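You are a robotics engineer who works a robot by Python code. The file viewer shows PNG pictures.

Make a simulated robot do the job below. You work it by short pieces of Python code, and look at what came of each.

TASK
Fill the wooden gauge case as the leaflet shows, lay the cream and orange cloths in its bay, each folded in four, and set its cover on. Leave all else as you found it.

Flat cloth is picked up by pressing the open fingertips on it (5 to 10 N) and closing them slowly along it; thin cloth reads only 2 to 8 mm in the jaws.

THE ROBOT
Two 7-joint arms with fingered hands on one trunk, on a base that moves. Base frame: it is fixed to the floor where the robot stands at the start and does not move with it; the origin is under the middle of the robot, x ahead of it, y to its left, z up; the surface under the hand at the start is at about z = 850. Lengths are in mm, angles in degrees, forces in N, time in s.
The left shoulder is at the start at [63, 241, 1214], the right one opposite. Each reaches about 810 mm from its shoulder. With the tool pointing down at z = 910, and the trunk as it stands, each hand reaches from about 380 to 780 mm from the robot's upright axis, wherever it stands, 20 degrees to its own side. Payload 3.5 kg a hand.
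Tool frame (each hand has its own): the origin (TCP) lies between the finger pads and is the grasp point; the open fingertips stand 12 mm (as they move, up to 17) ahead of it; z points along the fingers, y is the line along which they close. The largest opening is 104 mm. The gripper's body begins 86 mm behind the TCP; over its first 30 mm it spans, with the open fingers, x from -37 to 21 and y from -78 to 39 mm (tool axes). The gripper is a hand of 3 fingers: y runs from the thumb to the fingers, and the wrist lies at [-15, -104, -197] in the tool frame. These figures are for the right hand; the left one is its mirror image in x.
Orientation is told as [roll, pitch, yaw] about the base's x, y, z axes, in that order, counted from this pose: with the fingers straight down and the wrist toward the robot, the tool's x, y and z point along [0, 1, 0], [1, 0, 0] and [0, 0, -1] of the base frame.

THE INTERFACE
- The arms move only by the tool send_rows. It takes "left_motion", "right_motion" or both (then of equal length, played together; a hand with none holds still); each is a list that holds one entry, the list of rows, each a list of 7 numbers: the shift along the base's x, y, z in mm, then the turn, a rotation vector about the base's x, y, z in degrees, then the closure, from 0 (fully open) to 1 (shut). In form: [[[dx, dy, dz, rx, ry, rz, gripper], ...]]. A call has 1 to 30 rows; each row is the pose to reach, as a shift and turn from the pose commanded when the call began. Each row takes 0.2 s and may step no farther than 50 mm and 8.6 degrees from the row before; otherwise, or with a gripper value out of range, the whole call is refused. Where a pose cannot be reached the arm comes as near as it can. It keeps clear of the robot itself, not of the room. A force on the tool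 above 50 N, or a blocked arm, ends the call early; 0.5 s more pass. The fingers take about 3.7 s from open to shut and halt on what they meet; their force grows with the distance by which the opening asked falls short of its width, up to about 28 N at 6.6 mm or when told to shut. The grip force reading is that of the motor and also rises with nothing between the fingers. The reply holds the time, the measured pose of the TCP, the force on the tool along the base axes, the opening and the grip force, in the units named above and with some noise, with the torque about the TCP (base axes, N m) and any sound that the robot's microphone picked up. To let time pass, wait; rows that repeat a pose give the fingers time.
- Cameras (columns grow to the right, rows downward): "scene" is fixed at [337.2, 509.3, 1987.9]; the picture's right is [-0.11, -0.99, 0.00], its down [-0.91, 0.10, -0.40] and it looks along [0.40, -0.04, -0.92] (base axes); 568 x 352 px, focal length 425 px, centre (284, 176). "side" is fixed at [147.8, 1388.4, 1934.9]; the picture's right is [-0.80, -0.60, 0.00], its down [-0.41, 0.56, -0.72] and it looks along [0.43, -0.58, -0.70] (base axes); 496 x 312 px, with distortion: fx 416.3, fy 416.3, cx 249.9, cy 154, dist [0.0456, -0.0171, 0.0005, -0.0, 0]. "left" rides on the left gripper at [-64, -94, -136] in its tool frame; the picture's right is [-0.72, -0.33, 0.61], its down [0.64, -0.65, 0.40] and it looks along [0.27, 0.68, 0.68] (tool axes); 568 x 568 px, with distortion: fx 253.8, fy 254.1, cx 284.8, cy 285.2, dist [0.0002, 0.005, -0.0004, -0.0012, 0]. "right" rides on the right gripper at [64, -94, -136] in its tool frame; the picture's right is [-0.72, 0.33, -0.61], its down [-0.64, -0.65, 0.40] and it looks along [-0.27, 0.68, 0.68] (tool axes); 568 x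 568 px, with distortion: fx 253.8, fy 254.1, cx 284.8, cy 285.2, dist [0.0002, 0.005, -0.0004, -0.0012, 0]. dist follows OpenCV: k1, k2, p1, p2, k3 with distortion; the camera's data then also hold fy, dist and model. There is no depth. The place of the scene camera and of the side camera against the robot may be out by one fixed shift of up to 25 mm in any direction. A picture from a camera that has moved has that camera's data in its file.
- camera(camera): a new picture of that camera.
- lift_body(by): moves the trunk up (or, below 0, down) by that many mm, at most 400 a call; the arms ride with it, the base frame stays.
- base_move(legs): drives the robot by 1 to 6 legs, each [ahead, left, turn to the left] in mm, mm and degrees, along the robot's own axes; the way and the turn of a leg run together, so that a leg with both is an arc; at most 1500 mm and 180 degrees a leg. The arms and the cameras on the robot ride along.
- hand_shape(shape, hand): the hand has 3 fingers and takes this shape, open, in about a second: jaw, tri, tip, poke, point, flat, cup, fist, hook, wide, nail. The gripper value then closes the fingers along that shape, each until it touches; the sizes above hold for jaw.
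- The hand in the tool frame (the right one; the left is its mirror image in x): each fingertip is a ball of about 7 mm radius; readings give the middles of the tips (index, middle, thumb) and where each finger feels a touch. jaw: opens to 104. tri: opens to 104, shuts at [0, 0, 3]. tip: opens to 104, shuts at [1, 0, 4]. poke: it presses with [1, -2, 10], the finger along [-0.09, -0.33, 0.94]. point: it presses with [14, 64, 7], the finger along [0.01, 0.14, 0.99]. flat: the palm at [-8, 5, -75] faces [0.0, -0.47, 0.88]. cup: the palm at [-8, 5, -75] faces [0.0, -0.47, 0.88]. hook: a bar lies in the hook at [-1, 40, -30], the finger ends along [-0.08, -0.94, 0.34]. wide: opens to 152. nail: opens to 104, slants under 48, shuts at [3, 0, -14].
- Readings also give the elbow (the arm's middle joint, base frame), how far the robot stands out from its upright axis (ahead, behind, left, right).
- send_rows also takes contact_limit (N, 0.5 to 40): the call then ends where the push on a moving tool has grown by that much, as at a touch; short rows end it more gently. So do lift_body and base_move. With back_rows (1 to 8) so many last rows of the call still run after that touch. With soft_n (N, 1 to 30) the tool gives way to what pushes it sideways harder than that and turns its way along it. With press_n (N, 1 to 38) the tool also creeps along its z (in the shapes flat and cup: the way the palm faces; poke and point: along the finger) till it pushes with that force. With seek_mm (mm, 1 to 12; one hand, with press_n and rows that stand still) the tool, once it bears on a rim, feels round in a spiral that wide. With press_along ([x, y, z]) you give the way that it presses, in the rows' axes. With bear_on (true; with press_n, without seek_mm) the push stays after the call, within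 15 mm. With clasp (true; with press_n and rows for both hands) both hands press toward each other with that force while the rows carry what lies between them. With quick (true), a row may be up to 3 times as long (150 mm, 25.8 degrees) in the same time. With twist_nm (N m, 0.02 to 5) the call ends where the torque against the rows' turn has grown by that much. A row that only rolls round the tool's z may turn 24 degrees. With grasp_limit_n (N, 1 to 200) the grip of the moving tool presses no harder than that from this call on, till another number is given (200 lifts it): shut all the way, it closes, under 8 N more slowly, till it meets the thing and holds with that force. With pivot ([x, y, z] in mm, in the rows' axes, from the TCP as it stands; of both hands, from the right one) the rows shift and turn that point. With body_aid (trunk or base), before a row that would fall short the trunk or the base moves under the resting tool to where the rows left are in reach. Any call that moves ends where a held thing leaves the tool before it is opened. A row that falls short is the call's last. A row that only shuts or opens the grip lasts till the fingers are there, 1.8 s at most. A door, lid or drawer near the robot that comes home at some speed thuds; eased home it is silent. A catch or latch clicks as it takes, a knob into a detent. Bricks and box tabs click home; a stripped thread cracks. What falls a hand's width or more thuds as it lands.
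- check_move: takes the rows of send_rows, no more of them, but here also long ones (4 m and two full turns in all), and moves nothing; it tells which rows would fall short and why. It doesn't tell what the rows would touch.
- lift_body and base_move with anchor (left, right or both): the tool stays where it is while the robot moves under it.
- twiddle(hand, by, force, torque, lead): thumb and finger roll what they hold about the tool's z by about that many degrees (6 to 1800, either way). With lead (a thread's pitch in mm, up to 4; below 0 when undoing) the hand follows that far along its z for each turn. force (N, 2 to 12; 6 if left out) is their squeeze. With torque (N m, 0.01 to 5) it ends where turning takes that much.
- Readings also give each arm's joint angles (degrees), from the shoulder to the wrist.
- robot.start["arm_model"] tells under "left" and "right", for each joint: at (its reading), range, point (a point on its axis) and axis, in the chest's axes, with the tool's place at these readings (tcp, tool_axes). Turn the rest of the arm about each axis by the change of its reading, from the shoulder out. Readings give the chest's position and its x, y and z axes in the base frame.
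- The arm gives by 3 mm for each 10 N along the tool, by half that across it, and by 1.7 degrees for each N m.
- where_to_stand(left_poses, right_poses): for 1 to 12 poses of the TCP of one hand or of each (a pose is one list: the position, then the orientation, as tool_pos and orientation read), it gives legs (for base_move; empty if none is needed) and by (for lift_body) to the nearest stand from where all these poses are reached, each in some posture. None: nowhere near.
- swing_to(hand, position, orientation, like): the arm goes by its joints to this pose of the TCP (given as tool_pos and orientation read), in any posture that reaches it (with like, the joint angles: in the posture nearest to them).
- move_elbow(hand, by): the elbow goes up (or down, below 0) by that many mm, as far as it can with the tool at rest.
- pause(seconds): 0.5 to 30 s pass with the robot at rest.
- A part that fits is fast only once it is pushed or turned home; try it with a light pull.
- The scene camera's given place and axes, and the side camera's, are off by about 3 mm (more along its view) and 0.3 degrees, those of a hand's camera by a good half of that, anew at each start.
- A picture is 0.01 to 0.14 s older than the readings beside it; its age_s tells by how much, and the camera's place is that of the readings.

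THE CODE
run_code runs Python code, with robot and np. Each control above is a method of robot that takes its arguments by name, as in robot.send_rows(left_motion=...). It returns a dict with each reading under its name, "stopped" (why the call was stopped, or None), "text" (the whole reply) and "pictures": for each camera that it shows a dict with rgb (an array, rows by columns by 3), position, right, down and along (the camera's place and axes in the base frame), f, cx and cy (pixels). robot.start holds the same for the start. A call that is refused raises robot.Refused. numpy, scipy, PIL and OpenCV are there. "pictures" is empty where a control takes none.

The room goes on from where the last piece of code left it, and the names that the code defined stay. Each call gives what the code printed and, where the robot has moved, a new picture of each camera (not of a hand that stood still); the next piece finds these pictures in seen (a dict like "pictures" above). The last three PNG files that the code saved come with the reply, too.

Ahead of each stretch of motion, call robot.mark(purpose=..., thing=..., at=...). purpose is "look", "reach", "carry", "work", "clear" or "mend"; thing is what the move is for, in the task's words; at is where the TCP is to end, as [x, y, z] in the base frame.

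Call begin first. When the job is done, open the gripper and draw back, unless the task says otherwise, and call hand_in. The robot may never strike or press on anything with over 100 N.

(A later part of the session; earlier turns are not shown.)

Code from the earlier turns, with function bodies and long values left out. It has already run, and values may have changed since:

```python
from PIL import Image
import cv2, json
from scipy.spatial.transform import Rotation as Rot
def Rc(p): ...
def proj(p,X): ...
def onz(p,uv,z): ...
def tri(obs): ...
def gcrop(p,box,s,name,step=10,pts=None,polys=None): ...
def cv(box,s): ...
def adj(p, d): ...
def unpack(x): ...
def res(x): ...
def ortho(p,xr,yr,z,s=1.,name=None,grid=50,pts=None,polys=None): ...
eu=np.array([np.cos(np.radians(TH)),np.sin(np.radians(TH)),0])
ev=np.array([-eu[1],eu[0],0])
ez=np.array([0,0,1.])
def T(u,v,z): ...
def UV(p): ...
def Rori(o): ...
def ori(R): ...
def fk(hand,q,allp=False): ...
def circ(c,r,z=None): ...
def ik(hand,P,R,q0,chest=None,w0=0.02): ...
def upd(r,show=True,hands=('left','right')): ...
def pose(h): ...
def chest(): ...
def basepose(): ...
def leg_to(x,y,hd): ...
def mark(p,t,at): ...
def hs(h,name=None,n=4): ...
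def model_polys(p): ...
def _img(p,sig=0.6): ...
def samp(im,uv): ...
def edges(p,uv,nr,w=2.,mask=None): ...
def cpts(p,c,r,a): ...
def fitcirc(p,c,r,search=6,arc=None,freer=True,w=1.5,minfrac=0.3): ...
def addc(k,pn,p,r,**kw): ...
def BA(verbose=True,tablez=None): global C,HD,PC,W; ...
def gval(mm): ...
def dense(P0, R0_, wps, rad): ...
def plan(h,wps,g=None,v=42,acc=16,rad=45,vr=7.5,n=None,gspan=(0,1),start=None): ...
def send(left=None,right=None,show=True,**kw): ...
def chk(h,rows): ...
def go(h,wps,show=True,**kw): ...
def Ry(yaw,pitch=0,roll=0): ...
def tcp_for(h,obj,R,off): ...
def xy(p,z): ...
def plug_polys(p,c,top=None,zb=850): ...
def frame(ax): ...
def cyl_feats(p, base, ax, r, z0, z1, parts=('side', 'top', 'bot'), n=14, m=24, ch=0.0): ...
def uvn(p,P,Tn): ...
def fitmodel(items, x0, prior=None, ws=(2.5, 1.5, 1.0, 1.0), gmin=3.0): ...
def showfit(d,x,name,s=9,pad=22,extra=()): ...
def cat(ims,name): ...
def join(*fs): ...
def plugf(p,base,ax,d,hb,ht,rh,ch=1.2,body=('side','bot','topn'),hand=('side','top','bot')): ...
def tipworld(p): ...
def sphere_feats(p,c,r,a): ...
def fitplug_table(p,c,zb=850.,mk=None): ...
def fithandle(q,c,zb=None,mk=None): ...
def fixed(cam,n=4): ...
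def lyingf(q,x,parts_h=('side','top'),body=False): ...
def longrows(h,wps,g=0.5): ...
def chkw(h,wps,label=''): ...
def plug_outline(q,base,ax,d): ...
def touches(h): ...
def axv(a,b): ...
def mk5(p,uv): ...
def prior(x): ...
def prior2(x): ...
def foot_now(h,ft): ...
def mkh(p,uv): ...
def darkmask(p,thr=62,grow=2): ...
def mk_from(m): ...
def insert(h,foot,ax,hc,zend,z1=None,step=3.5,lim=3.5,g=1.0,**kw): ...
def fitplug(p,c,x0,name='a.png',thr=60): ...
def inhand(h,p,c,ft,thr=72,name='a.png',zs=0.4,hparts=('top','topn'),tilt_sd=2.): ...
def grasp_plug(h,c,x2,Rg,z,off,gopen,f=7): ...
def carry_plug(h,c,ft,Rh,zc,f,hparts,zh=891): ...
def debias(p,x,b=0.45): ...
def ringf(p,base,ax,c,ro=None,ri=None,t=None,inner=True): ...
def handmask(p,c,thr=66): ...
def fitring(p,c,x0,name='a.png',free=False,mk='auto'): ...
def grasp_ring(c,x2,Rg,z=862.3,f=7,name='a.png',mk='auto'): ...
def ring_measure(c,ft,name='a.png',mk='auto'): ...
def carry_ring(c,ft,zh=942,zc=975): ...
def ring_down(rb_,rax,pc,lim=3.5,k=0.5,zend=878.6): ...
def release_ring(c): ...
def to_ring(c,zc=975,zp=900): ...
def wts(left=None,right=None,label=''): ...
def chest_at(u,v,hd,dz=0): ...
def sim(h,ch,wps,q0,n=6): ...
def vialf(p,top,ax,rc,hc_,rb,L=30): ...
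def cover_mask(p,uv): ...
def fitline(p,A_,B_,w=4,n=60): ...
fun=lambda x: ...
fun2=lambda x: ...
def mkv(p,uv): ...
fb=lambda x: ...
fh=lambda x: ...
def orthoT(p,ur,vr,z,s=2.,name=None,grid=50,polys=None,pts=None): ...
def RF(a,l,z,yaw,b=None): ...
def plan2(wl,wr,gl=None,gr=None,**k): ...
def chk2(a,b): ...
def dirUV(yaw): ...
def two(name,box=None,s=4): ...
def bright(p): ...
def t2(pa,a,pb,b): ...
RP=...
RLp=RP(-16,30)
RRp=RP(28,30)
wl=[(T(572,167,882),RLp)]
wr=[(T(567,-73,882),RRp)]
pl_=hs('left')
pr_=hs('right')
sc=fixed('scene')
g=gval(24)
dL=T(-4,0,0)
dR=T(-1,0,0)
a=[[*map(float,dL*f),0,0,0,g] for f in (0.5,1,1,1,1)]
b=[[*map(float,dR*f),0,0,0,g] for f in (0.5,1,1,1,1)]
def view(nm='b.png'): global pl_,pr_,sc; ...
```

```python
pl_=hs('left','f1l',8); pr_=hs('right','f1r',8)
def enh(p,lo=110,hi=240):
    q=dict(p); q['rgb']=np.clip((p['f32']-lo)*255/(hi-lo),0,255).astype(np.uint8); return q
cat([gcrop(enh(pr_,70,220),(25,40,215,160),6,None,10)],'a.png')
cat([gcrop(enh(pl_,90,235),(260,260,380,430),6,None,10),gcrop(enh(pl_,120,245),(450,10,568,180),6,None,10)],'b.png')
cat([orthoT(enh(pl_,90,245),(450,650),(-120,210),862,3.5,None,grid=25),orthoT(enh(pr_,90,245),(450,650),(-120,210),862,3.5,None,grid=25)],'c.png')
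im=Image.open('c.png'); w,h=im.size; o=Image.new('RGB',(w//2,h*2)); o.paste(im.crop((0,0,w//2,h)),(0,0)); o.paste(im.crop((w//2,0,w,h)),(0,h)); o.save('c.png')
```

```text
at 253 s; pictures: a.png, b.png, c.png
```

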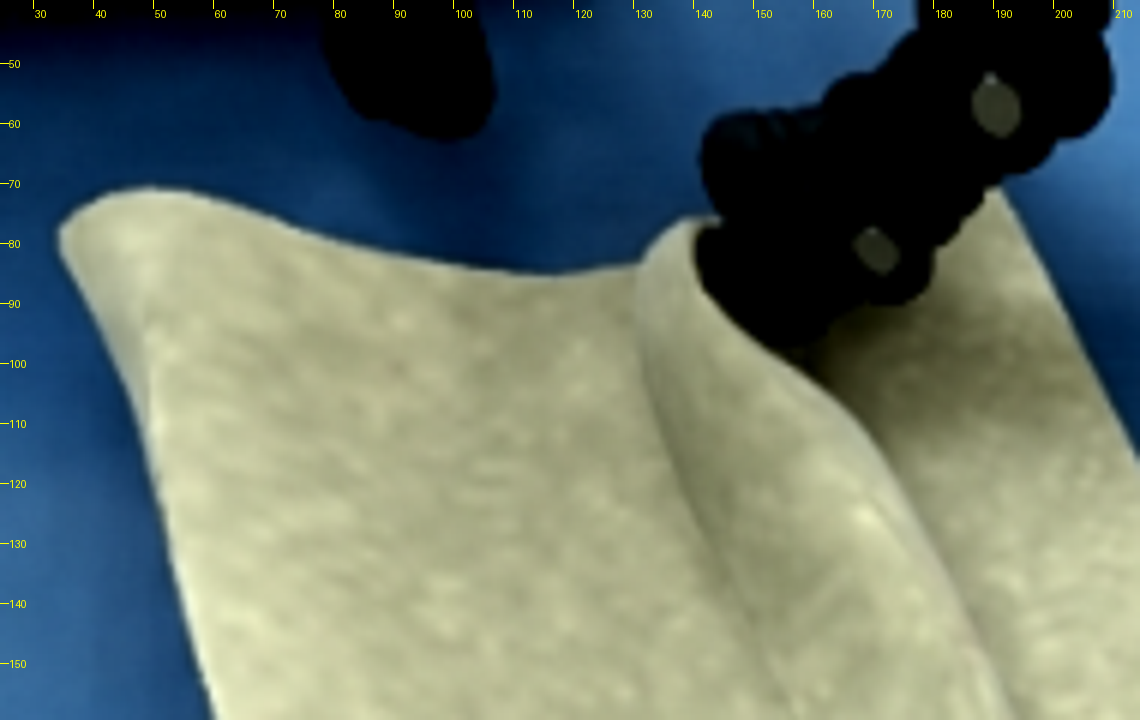

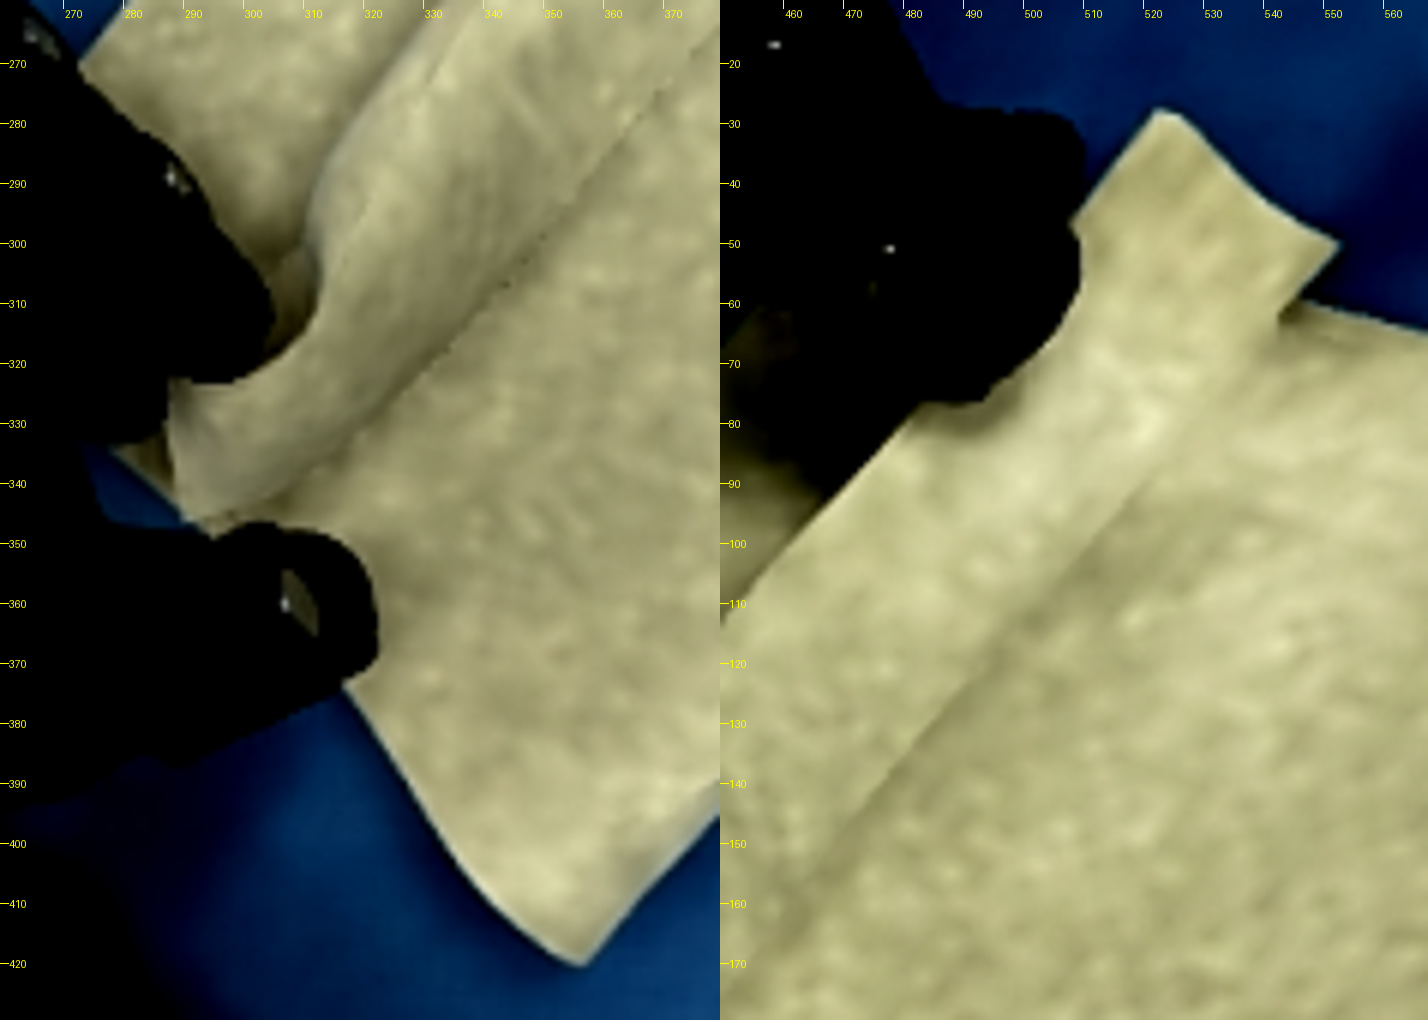

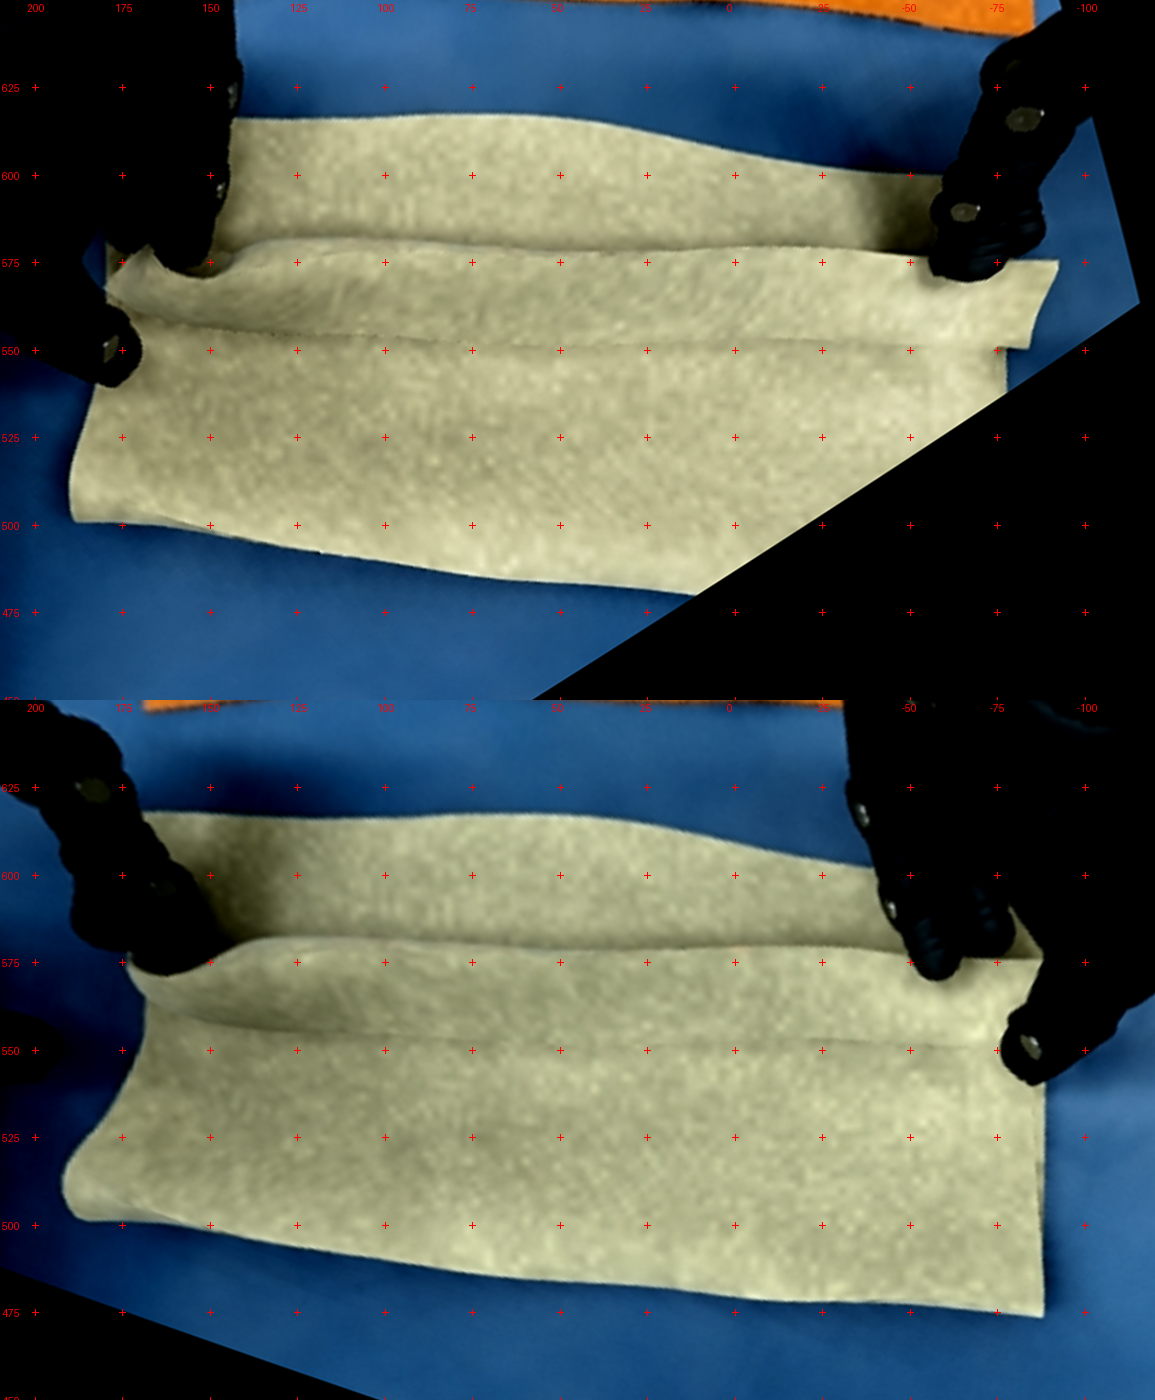

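```python
def orthoF(p,us,vs,z):
    UU,VV=np.meshgrid(us,vs,indexing='ij')
    Pw=np.outer(UU.ravel(),eu)+np.outer(VV.ravel(),ev)+z*ez
    uv=proj(p,Pw).astype(np.float32)
    return cv2.remap(p['f32'].mean(2).astype(np.float32),uv[:,0].reshape(UU.shape),uv[:,1].reshape(UU.shape),cv2.INTER_CUBIC)
def hmap(pa,pb,ur,vr,zs,sg=5,s=1.):
    us=np.arange(ur[1],ur[0],-1/s); vs=np.arange(vr[1],vr[0],-1/s); S=[]
    G=lambda a,x:cv2.GaussianBlur(a,(0,0),x)
    for z in zs:
        A=orthoF(pa,us,vs,z); B=orthoF(pb,us,vs,z)
        A=G(A,0.9)-G(A,3.5); B=G(B,0.9)-G(B,3.5); A=np.clip(A,-5,5); B=np.clip(B,-5,5)
        S.append(G(A*B,sg)/np.sqrt(G(A*A,sg)*G(B*B,sg)+1e-6))
    S=np.array(S); k=S.argmax(0); return us,vs,np.array(zs)[k],S.max(0)
pl_=hs('left','f1l',16); pr_=hs('right','f1r',16)
zs=np.arange(844,880,0.5)
us,vs,H,Q=hmap(pl_,pr_,(460,640),(-110,200),zs)
def showH(H,Q,name,lo=846,hi=876,s=4):
    c=cv2.applyColorMap(np.clip((H-lo)*255/(hi-lo),0,255).astype(np.uint8),cv2.COLORMAP_TURBO)[:,:,::-1].copy(); c[Q<0.5]=0
    Image.fromarray(c).resize((c.shape[1]*s,c.shape[0]*s),0).save(name)
showH(H,Q,'a.png')
np.set_printoptions(linewidth=250,suppress=True)
for v in (150,125,100,60,20,-20,-45):
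    j=np.argmin(abs(vs-v)); print(v,' '.join('%d:%.0f%s'%(u,H[np.argmin(abs(us-u)),j]-850,'' if Q[np.argmin(abs(us-u)),j]>.5 else '?') for u in range(485,615,7)))
```

```text
150 485:6 492:8 499:10 506:10 513:8 520:7 527:1? 534:1 541:0 548:0 555:0 562:0 569:21 576:20 583:18? 590:30? 597:30? 604:-3? 611:-2?
125 485:8 492:10 499:10 506:11 513:3 520:2 527:1 534:0 541:0 548:0 555:0 562:6 569:20 576:21 583:9 590:-0 597:-0 604:-0 611:16
100 485:8 492:8 499:8 506:3 513:2 520:0 527:0 534:0 541:1 548:1 555:1 562:6? 569:30 576:30 583:-6 590:0 597:0 604:0 611:0
60 485:8 492:8 499:30 506:4 513:2 520:1 527:0 534:0 541:0 548:0 555:2 562:25 569:24 576:12 583:0 590:-0 597:0 604:0 611:0
20 485:-1 492:10 499:10 506:3? 513:1 520:0 527:0 534:1 541:0 548:0 555:2 562:4 569:10 576:20 583:18 590:0 597:0 604:0 611:0
-20 485:7? 492:8? 499:9? 506:1? 513:0 520:0 527:0 534:0 541:0 548:0 555:2 562:4 569:6 576:8 583:0 590:0 597:0 604:0 611:0
-45 485:-6? 492:8? 499:8? 506:10? 513:12? 520:0? 527:0 534:0 541:0 548:0 555:2 562:4 569:16 576:9 583:5? 590:6? 597:10? 604:22? 611:20?
at 253 s; pictures: a.png
```

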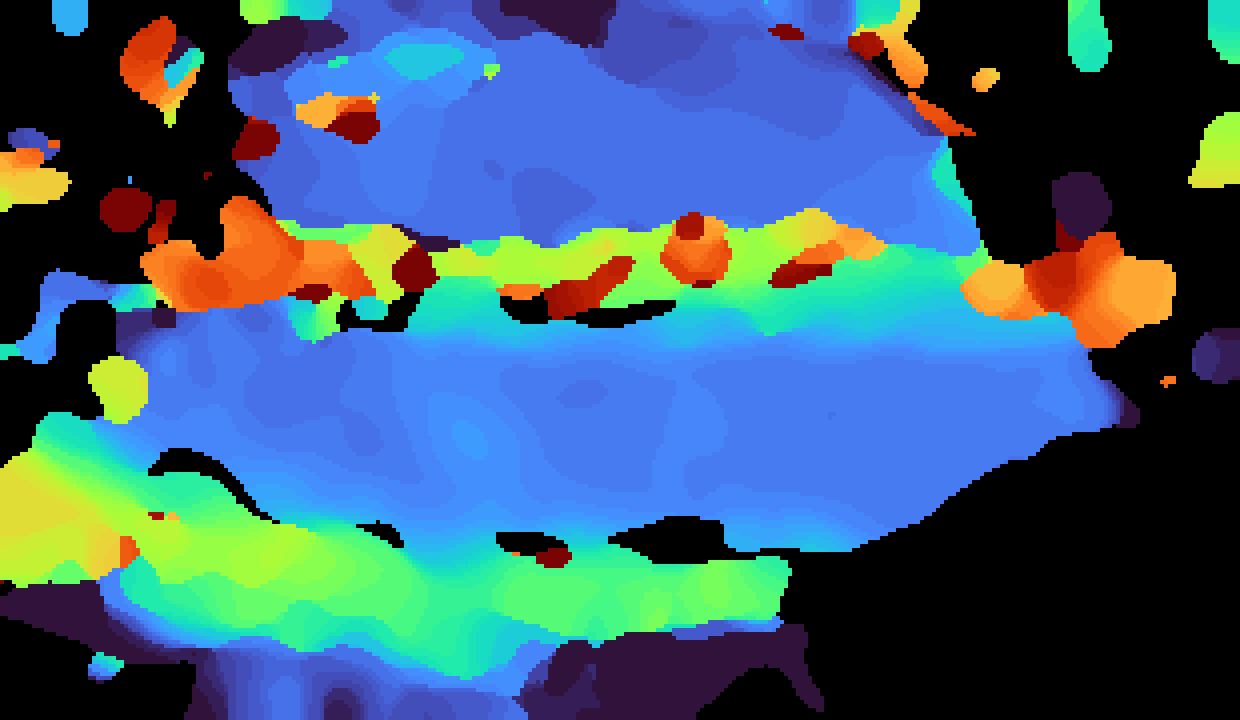

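```python
mark('mend','cream cloth, turned-back hem',T(628,160,864))
RL=Ry(-16,-2); RR=Ry(28,-2)
wl=[(T(562,160,900),None),(T(538,138,885),RL),(T(535,135,867),RL)]
wr=[(T(560,-66,896),None),(T(538,-42,882),RR),(T(535,-40,867),RR)]
wl[0]=(wl[0][0],RP(-16,20)); wr[0]=(wr[0][0],RP(28,20))
a,b=plan2(wl,wr,gl=gval(12),gr=gval(12),v=24,acc=10,rad=14); chk2(a,b)
r=send(left=a,right=b)
view()
```

```text
check 8 every row is in reach | []
t=255.4 stop=None
 left pos [549.6  44.9 866.6] uv [534.8 134.5 866.6] ori [  0.   -2.  -25.4] F [0.4 0.3 1.6] M [0.02, 0.13, -0.02] gap 11.6 gf 0.1 elbow [ 437.  383. 1094.] q [ 73.   11.9 -91.1  93.1  29.  -71.7  74. ]
 right pos [ 520.5 -127.2  866.9] uv [534.3 -40.  866.9] ori [ 0.  -2.  18.3] F [-0.3  0.3  0.4] M [-0.05, -0.01, -0.02] gap 11.2 gf 0.1 elbow [ 212. -345. 1142.] q [ 73.7  57.7 -91.2 109.2  46.  -41.6  40.5]
 | left joints allow a turn about the tool's z of: [50.0, -90.0] ; right joints allow a turn about the tool's z of: [150.0, -20.0]
at 255 s; pictures: scene, right, left, side, b.png, a.png
```

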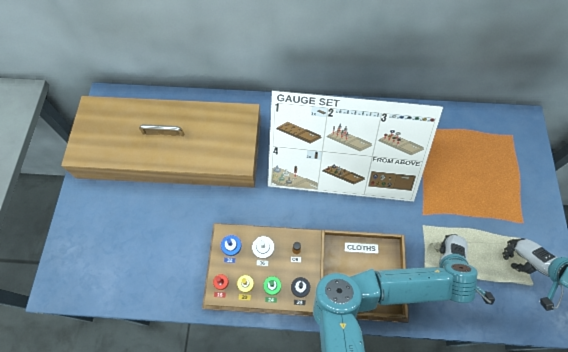

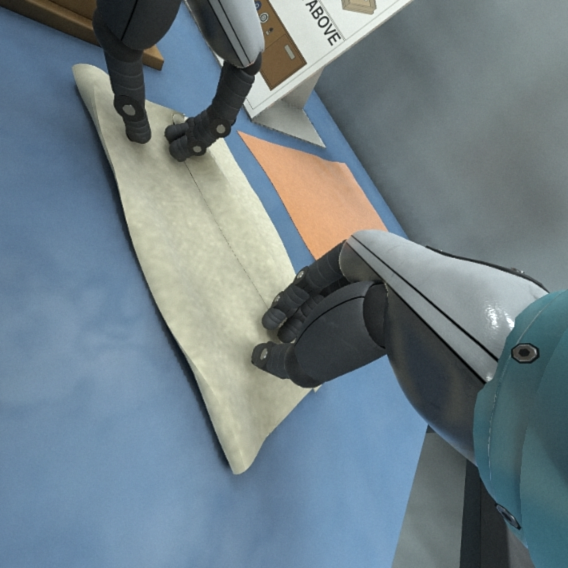

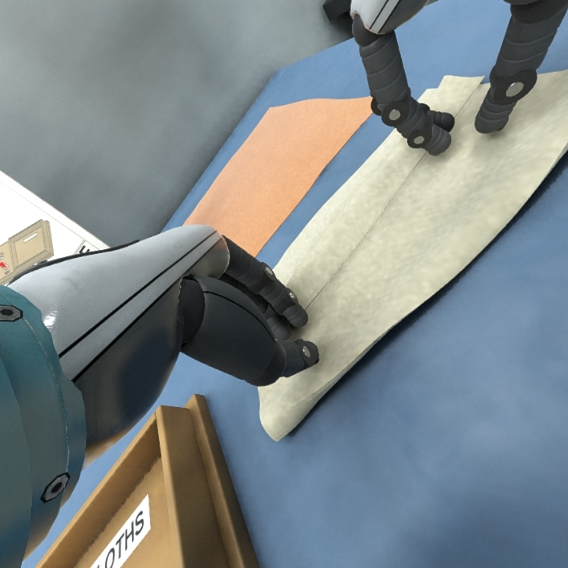

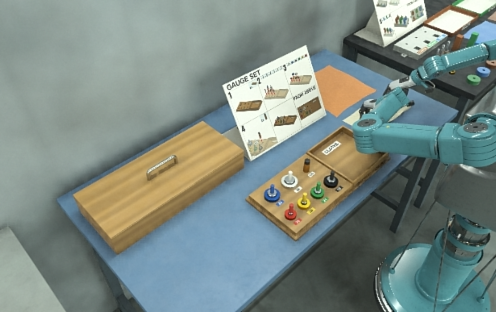

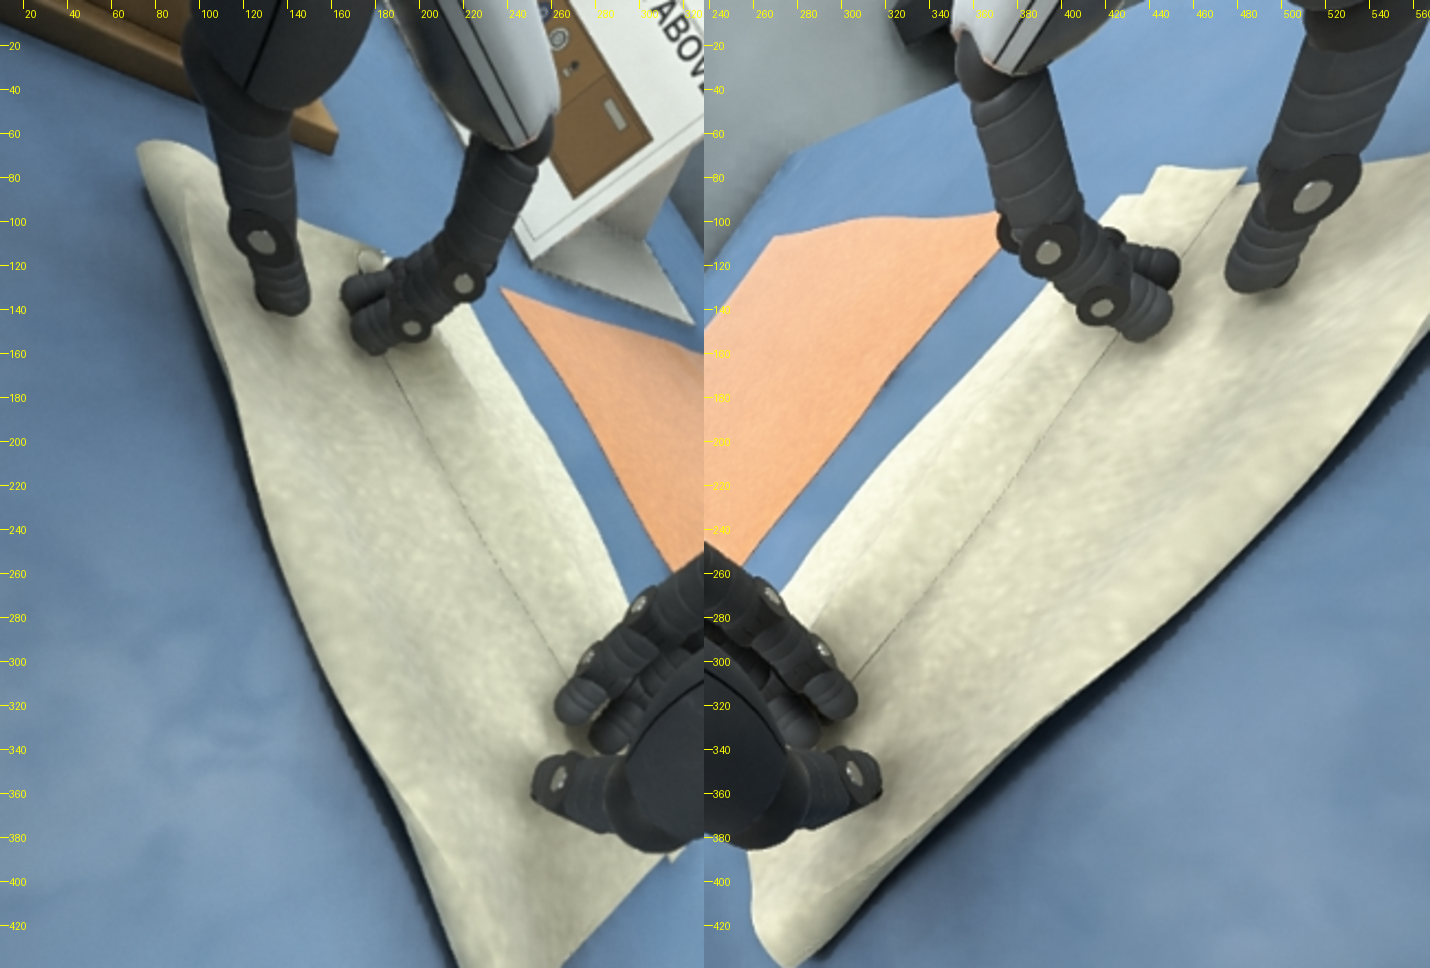

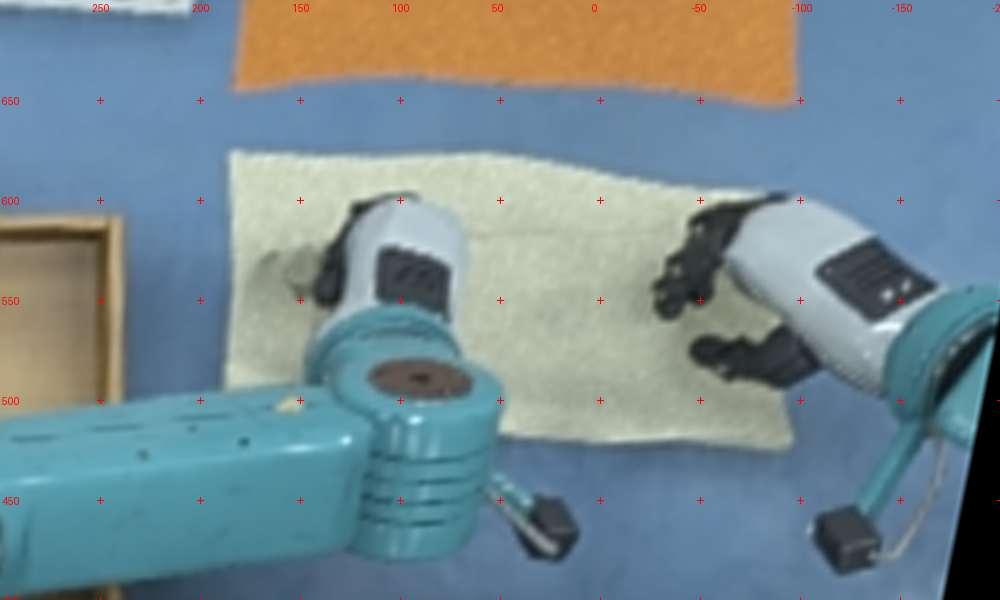

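```python
wl=[(T(543,137,863.8),None),(T(628,163,863.8),None)]
wr=[(T(542,-42,863.8),None),(T(622,-66,863.8),None)]
a,b=plan2(wl,wr,v=10,acc=6,rad=4); chk2(a,b)
r=send(left=a,right=b)
view()
```

```text
check 12 every row is in reach | []
t=258.3 stop=None
 left pos [646.3  57.4 863.9] uv [628.1 162.7 863.9] ori [  0.   -1.9 -25.4] F [-0.9  0.4  1.3] M [-0.02, -0.05, 0.02] gap 12.2 gf 0.1 elbow [ 443.  371. 1111.] q [ 76.4   9.7 -89.6  71.3  38.7 -56.8  59.4]
 right pos [ 603.2 -167.4  864. ] uv [622.5 -66.1 864. ] ori [ 0.  -2.  18.3] F [-0.6  0.4  0.2] M [-0.06, -0.08, -0.05] gap 12.6 gf 0.1 elbow [ 258. -318. 1147.] q [ 79.3  48.3 -93.8  84.3  68.  -34.3  17.8]
 | left joints allow a turn about the tool's z of: [70.0, -70.0] ; right joints allow a turn about the tool's z of: [140.0, 0.0]
at 258 s; pictures: scene, right, left, side, b.png, a.png
```

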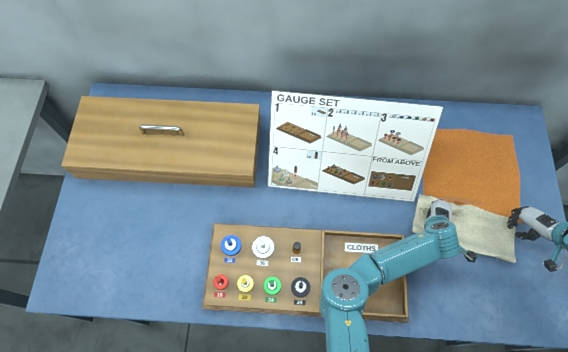

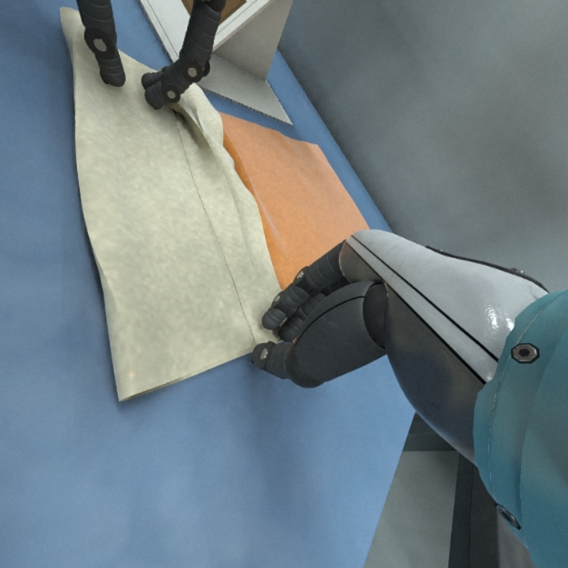

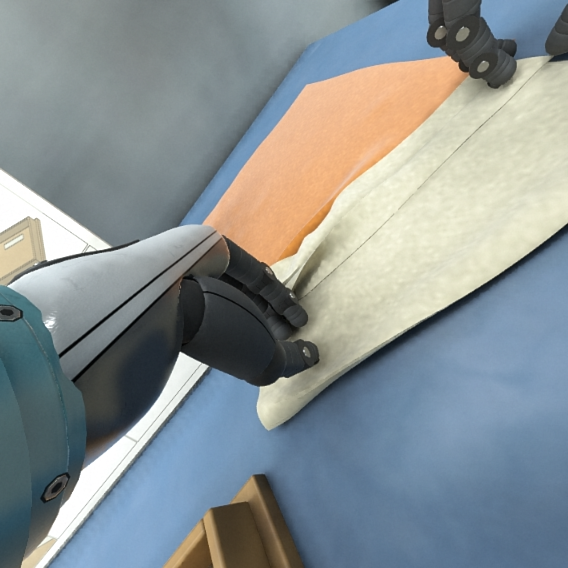

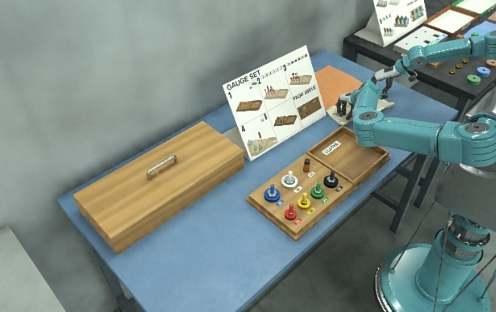

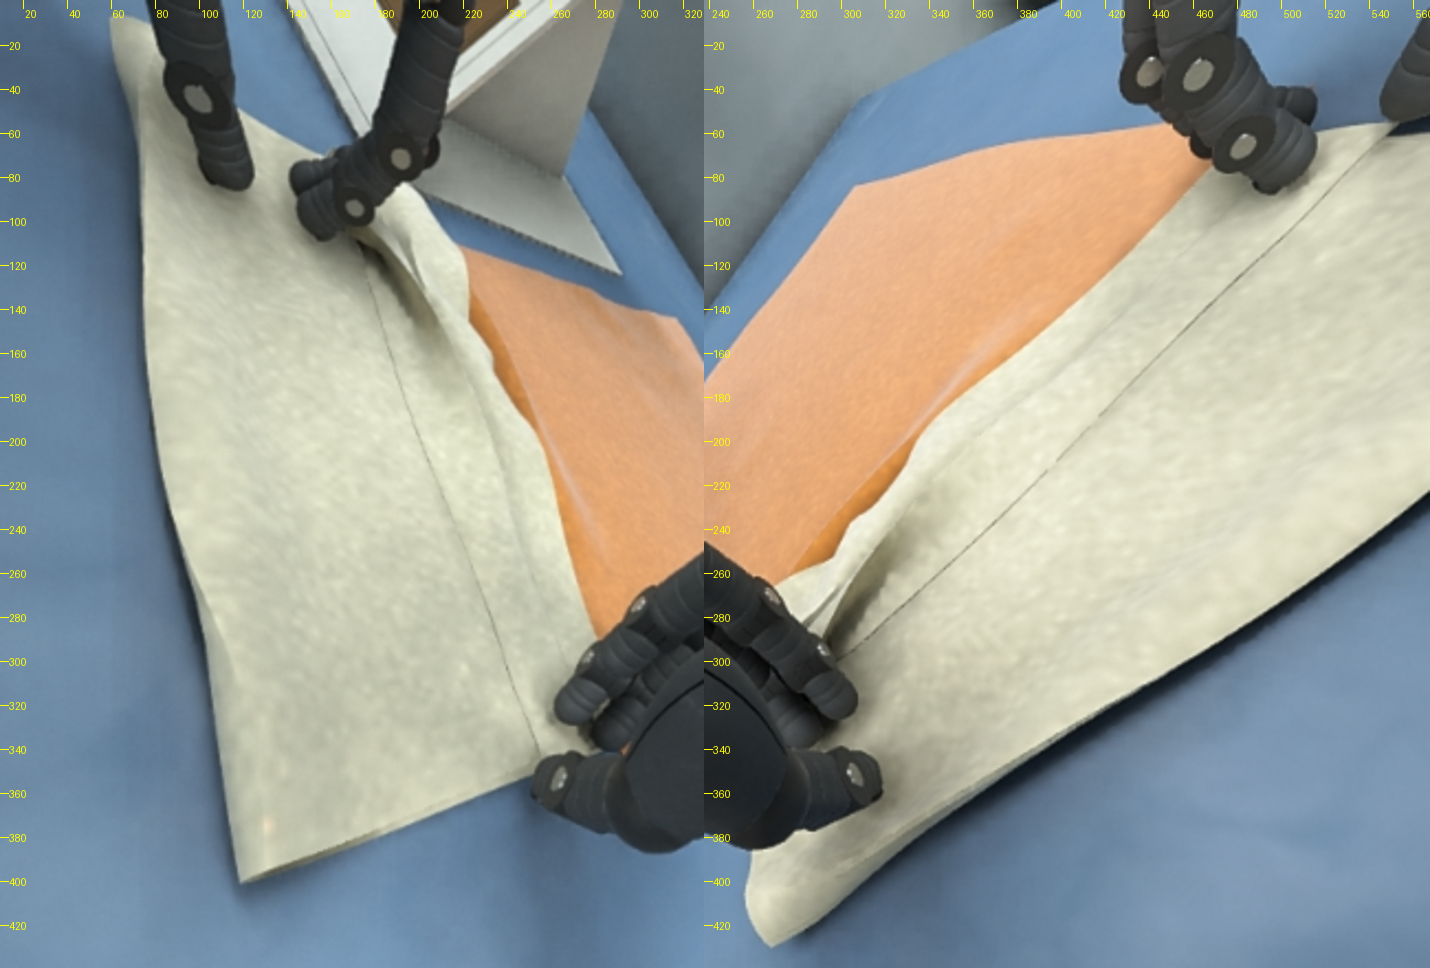

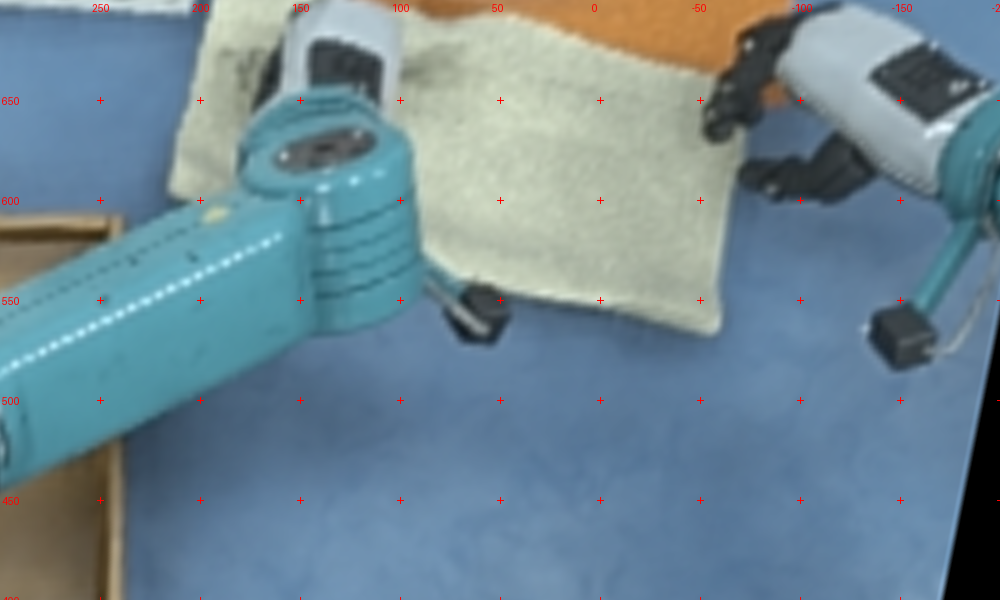

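```python
def stack2(name,ur,vr,z,s=3,lo=60,hi=250,pts=None):
    A=orthoT(enh(pl_,lo,hi),ur,vr,z,s,None,grid=25,pts=pts); B=orthoT(enh(pr_,lo,hi),ur,vr,z,s,None,grid=25,pts=pts)
    o=Image.new('RGB',(A.width,A.height*2)); o.paste(A,(0,0)); o.paste(B,(0,A.height)); o.save(name)
stack2('a.png',(500,740),(-120,250),856)
orthoT(sc,(450,950),(-200,350),851,1.8,'b.png')
```

```text
at 258 s; pictures: a.png, b.png
```

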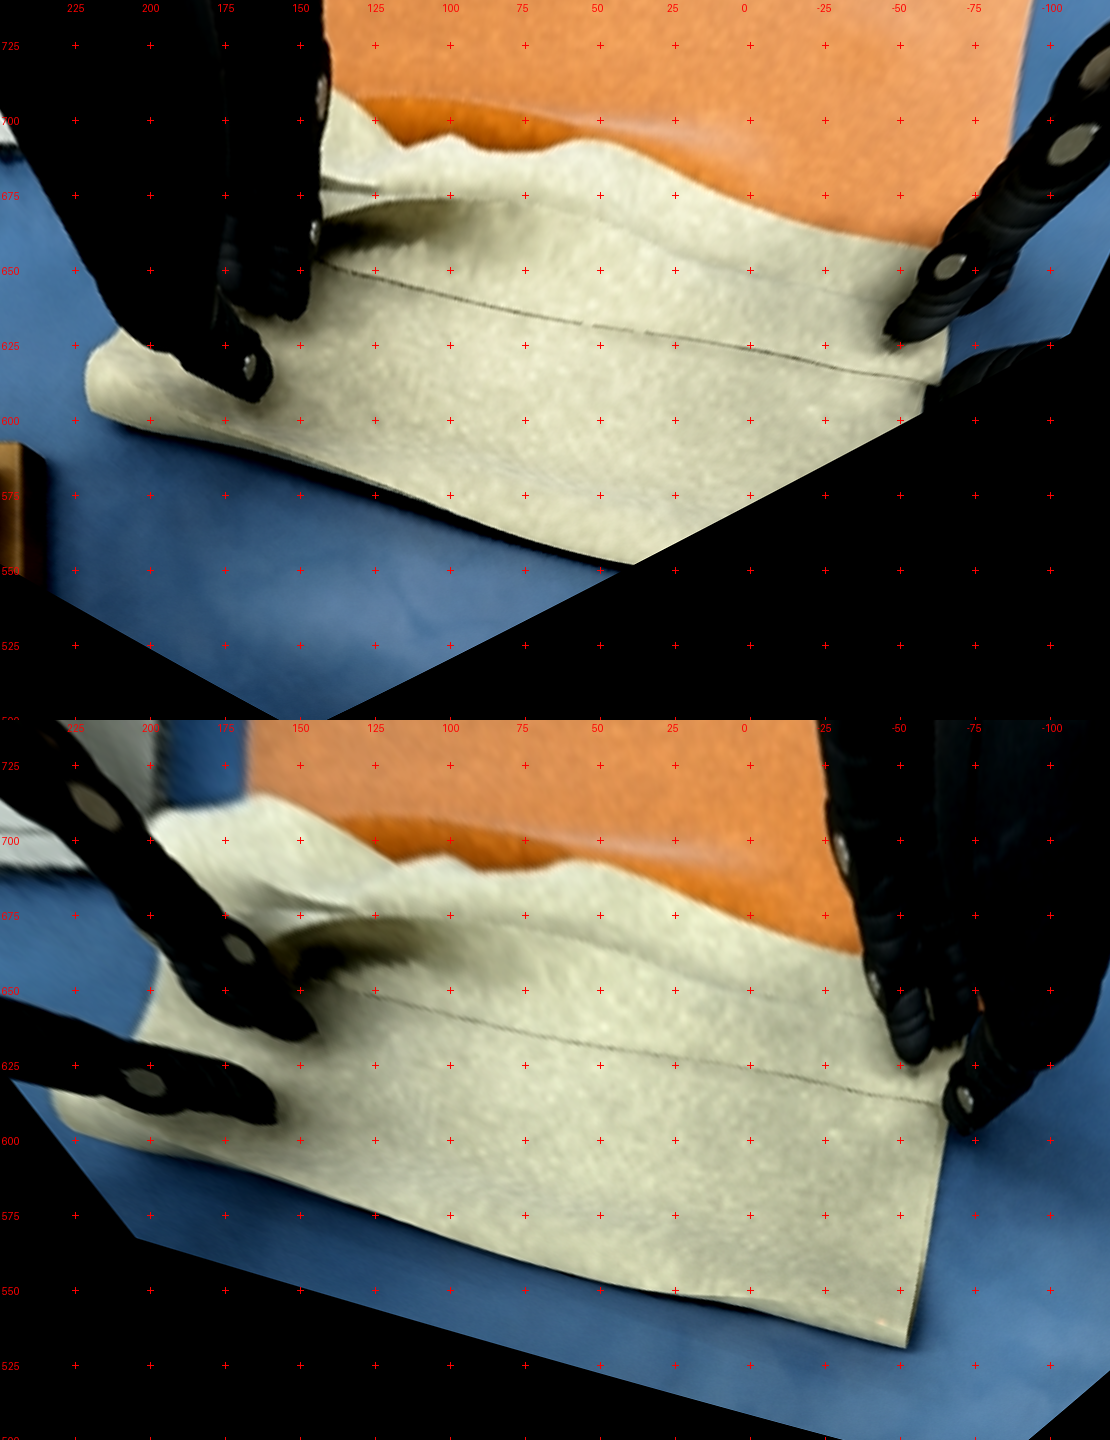

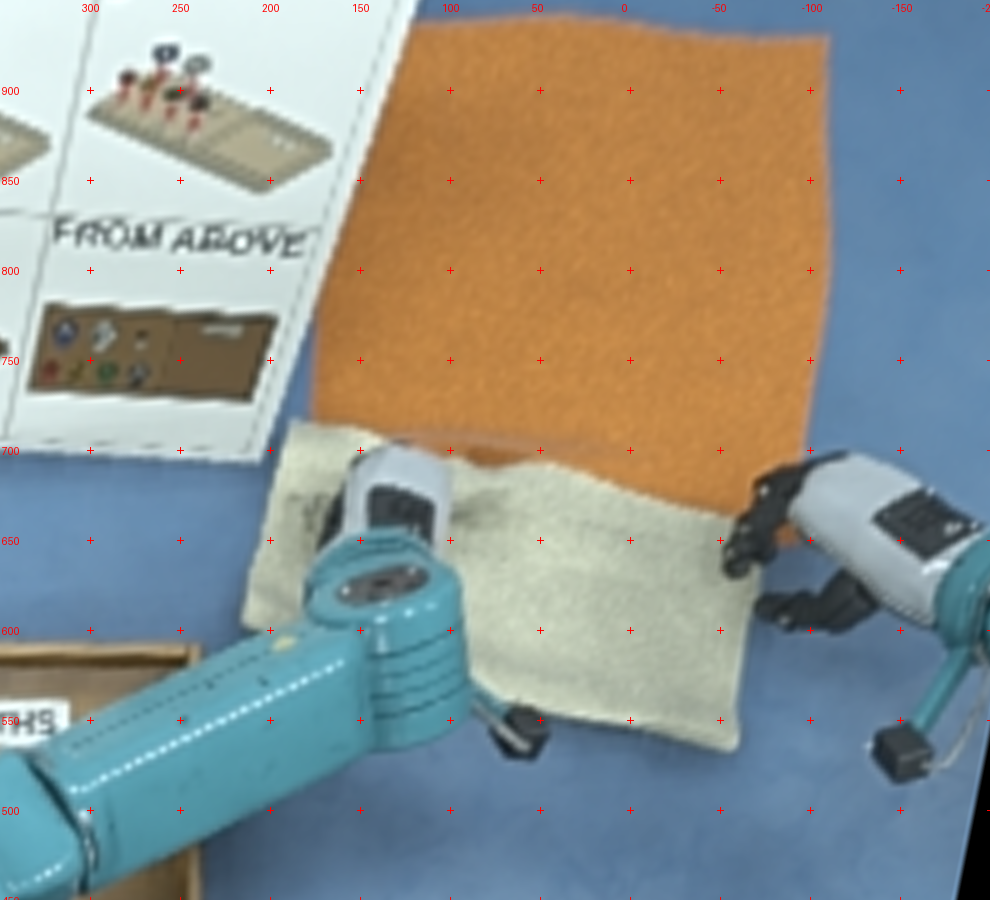

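```python
mark('mend','cream cloth, ends of its crease',T(606,192,866))
RL=Ry(-28,-3); RR=Ry(16,-3)
pL=UV(pose('left')[0]); pR=UV(pose('right')[0])
wl=[(T(pL[0],pL[1],892),None),(T(608,190,900),RL),(T(606,192,888),RL)]
wr=[(T(pR[0],pR[1],888),None),(T(560,-38,895),RR),(T(556,-35,880),RR)]
a,b=plan2(wl,wr,gl=gval(30),gr=gval(32),v=22,acc=10,rad=14,gspan=(0.2,0.7)); chk2(a,b)
r=send(left=a,right=b)
view()
stack2('c.png',(500,740),(-120,250),856)
```

```text
check 7 every row is in reach | []
t=260.0 stop=None
 left pos [629.6  90.2 888. ] uv [606.2 192.3 888. ] ori [  0.1  -3.1 -37.5] F [0.3 0.1 0.8] M [0.03, 0.1, -0.01] gap 28.9 gf 0.0 elbow [ 446.  429. 1121.] q [ 77.8  20.9 -88.7  84.9  43.8 -52.8  48.1]
 right pos [ 542.5 -125.9  879.8] uv [555.8 -35.1 879.8] ori [-0.1 -3.1  6.8] F [-0.1  0.2  0.6] M [-0.03, 0.03, -0.01] gap 31.6 gf 0.1 elbow [ 228. -335. 1139.] q [ 74.2  54.2 -89.5 109.1  38.2 -50.4  56.2]
 | left joints allow a turn about the tool's z of: [80.0, -100.0] ; right joints allow a turn about the tool's z of: [140.0, -30.0]
at 260 s; pictures: scene, right, left, side, b.png, a.png, c.png
```

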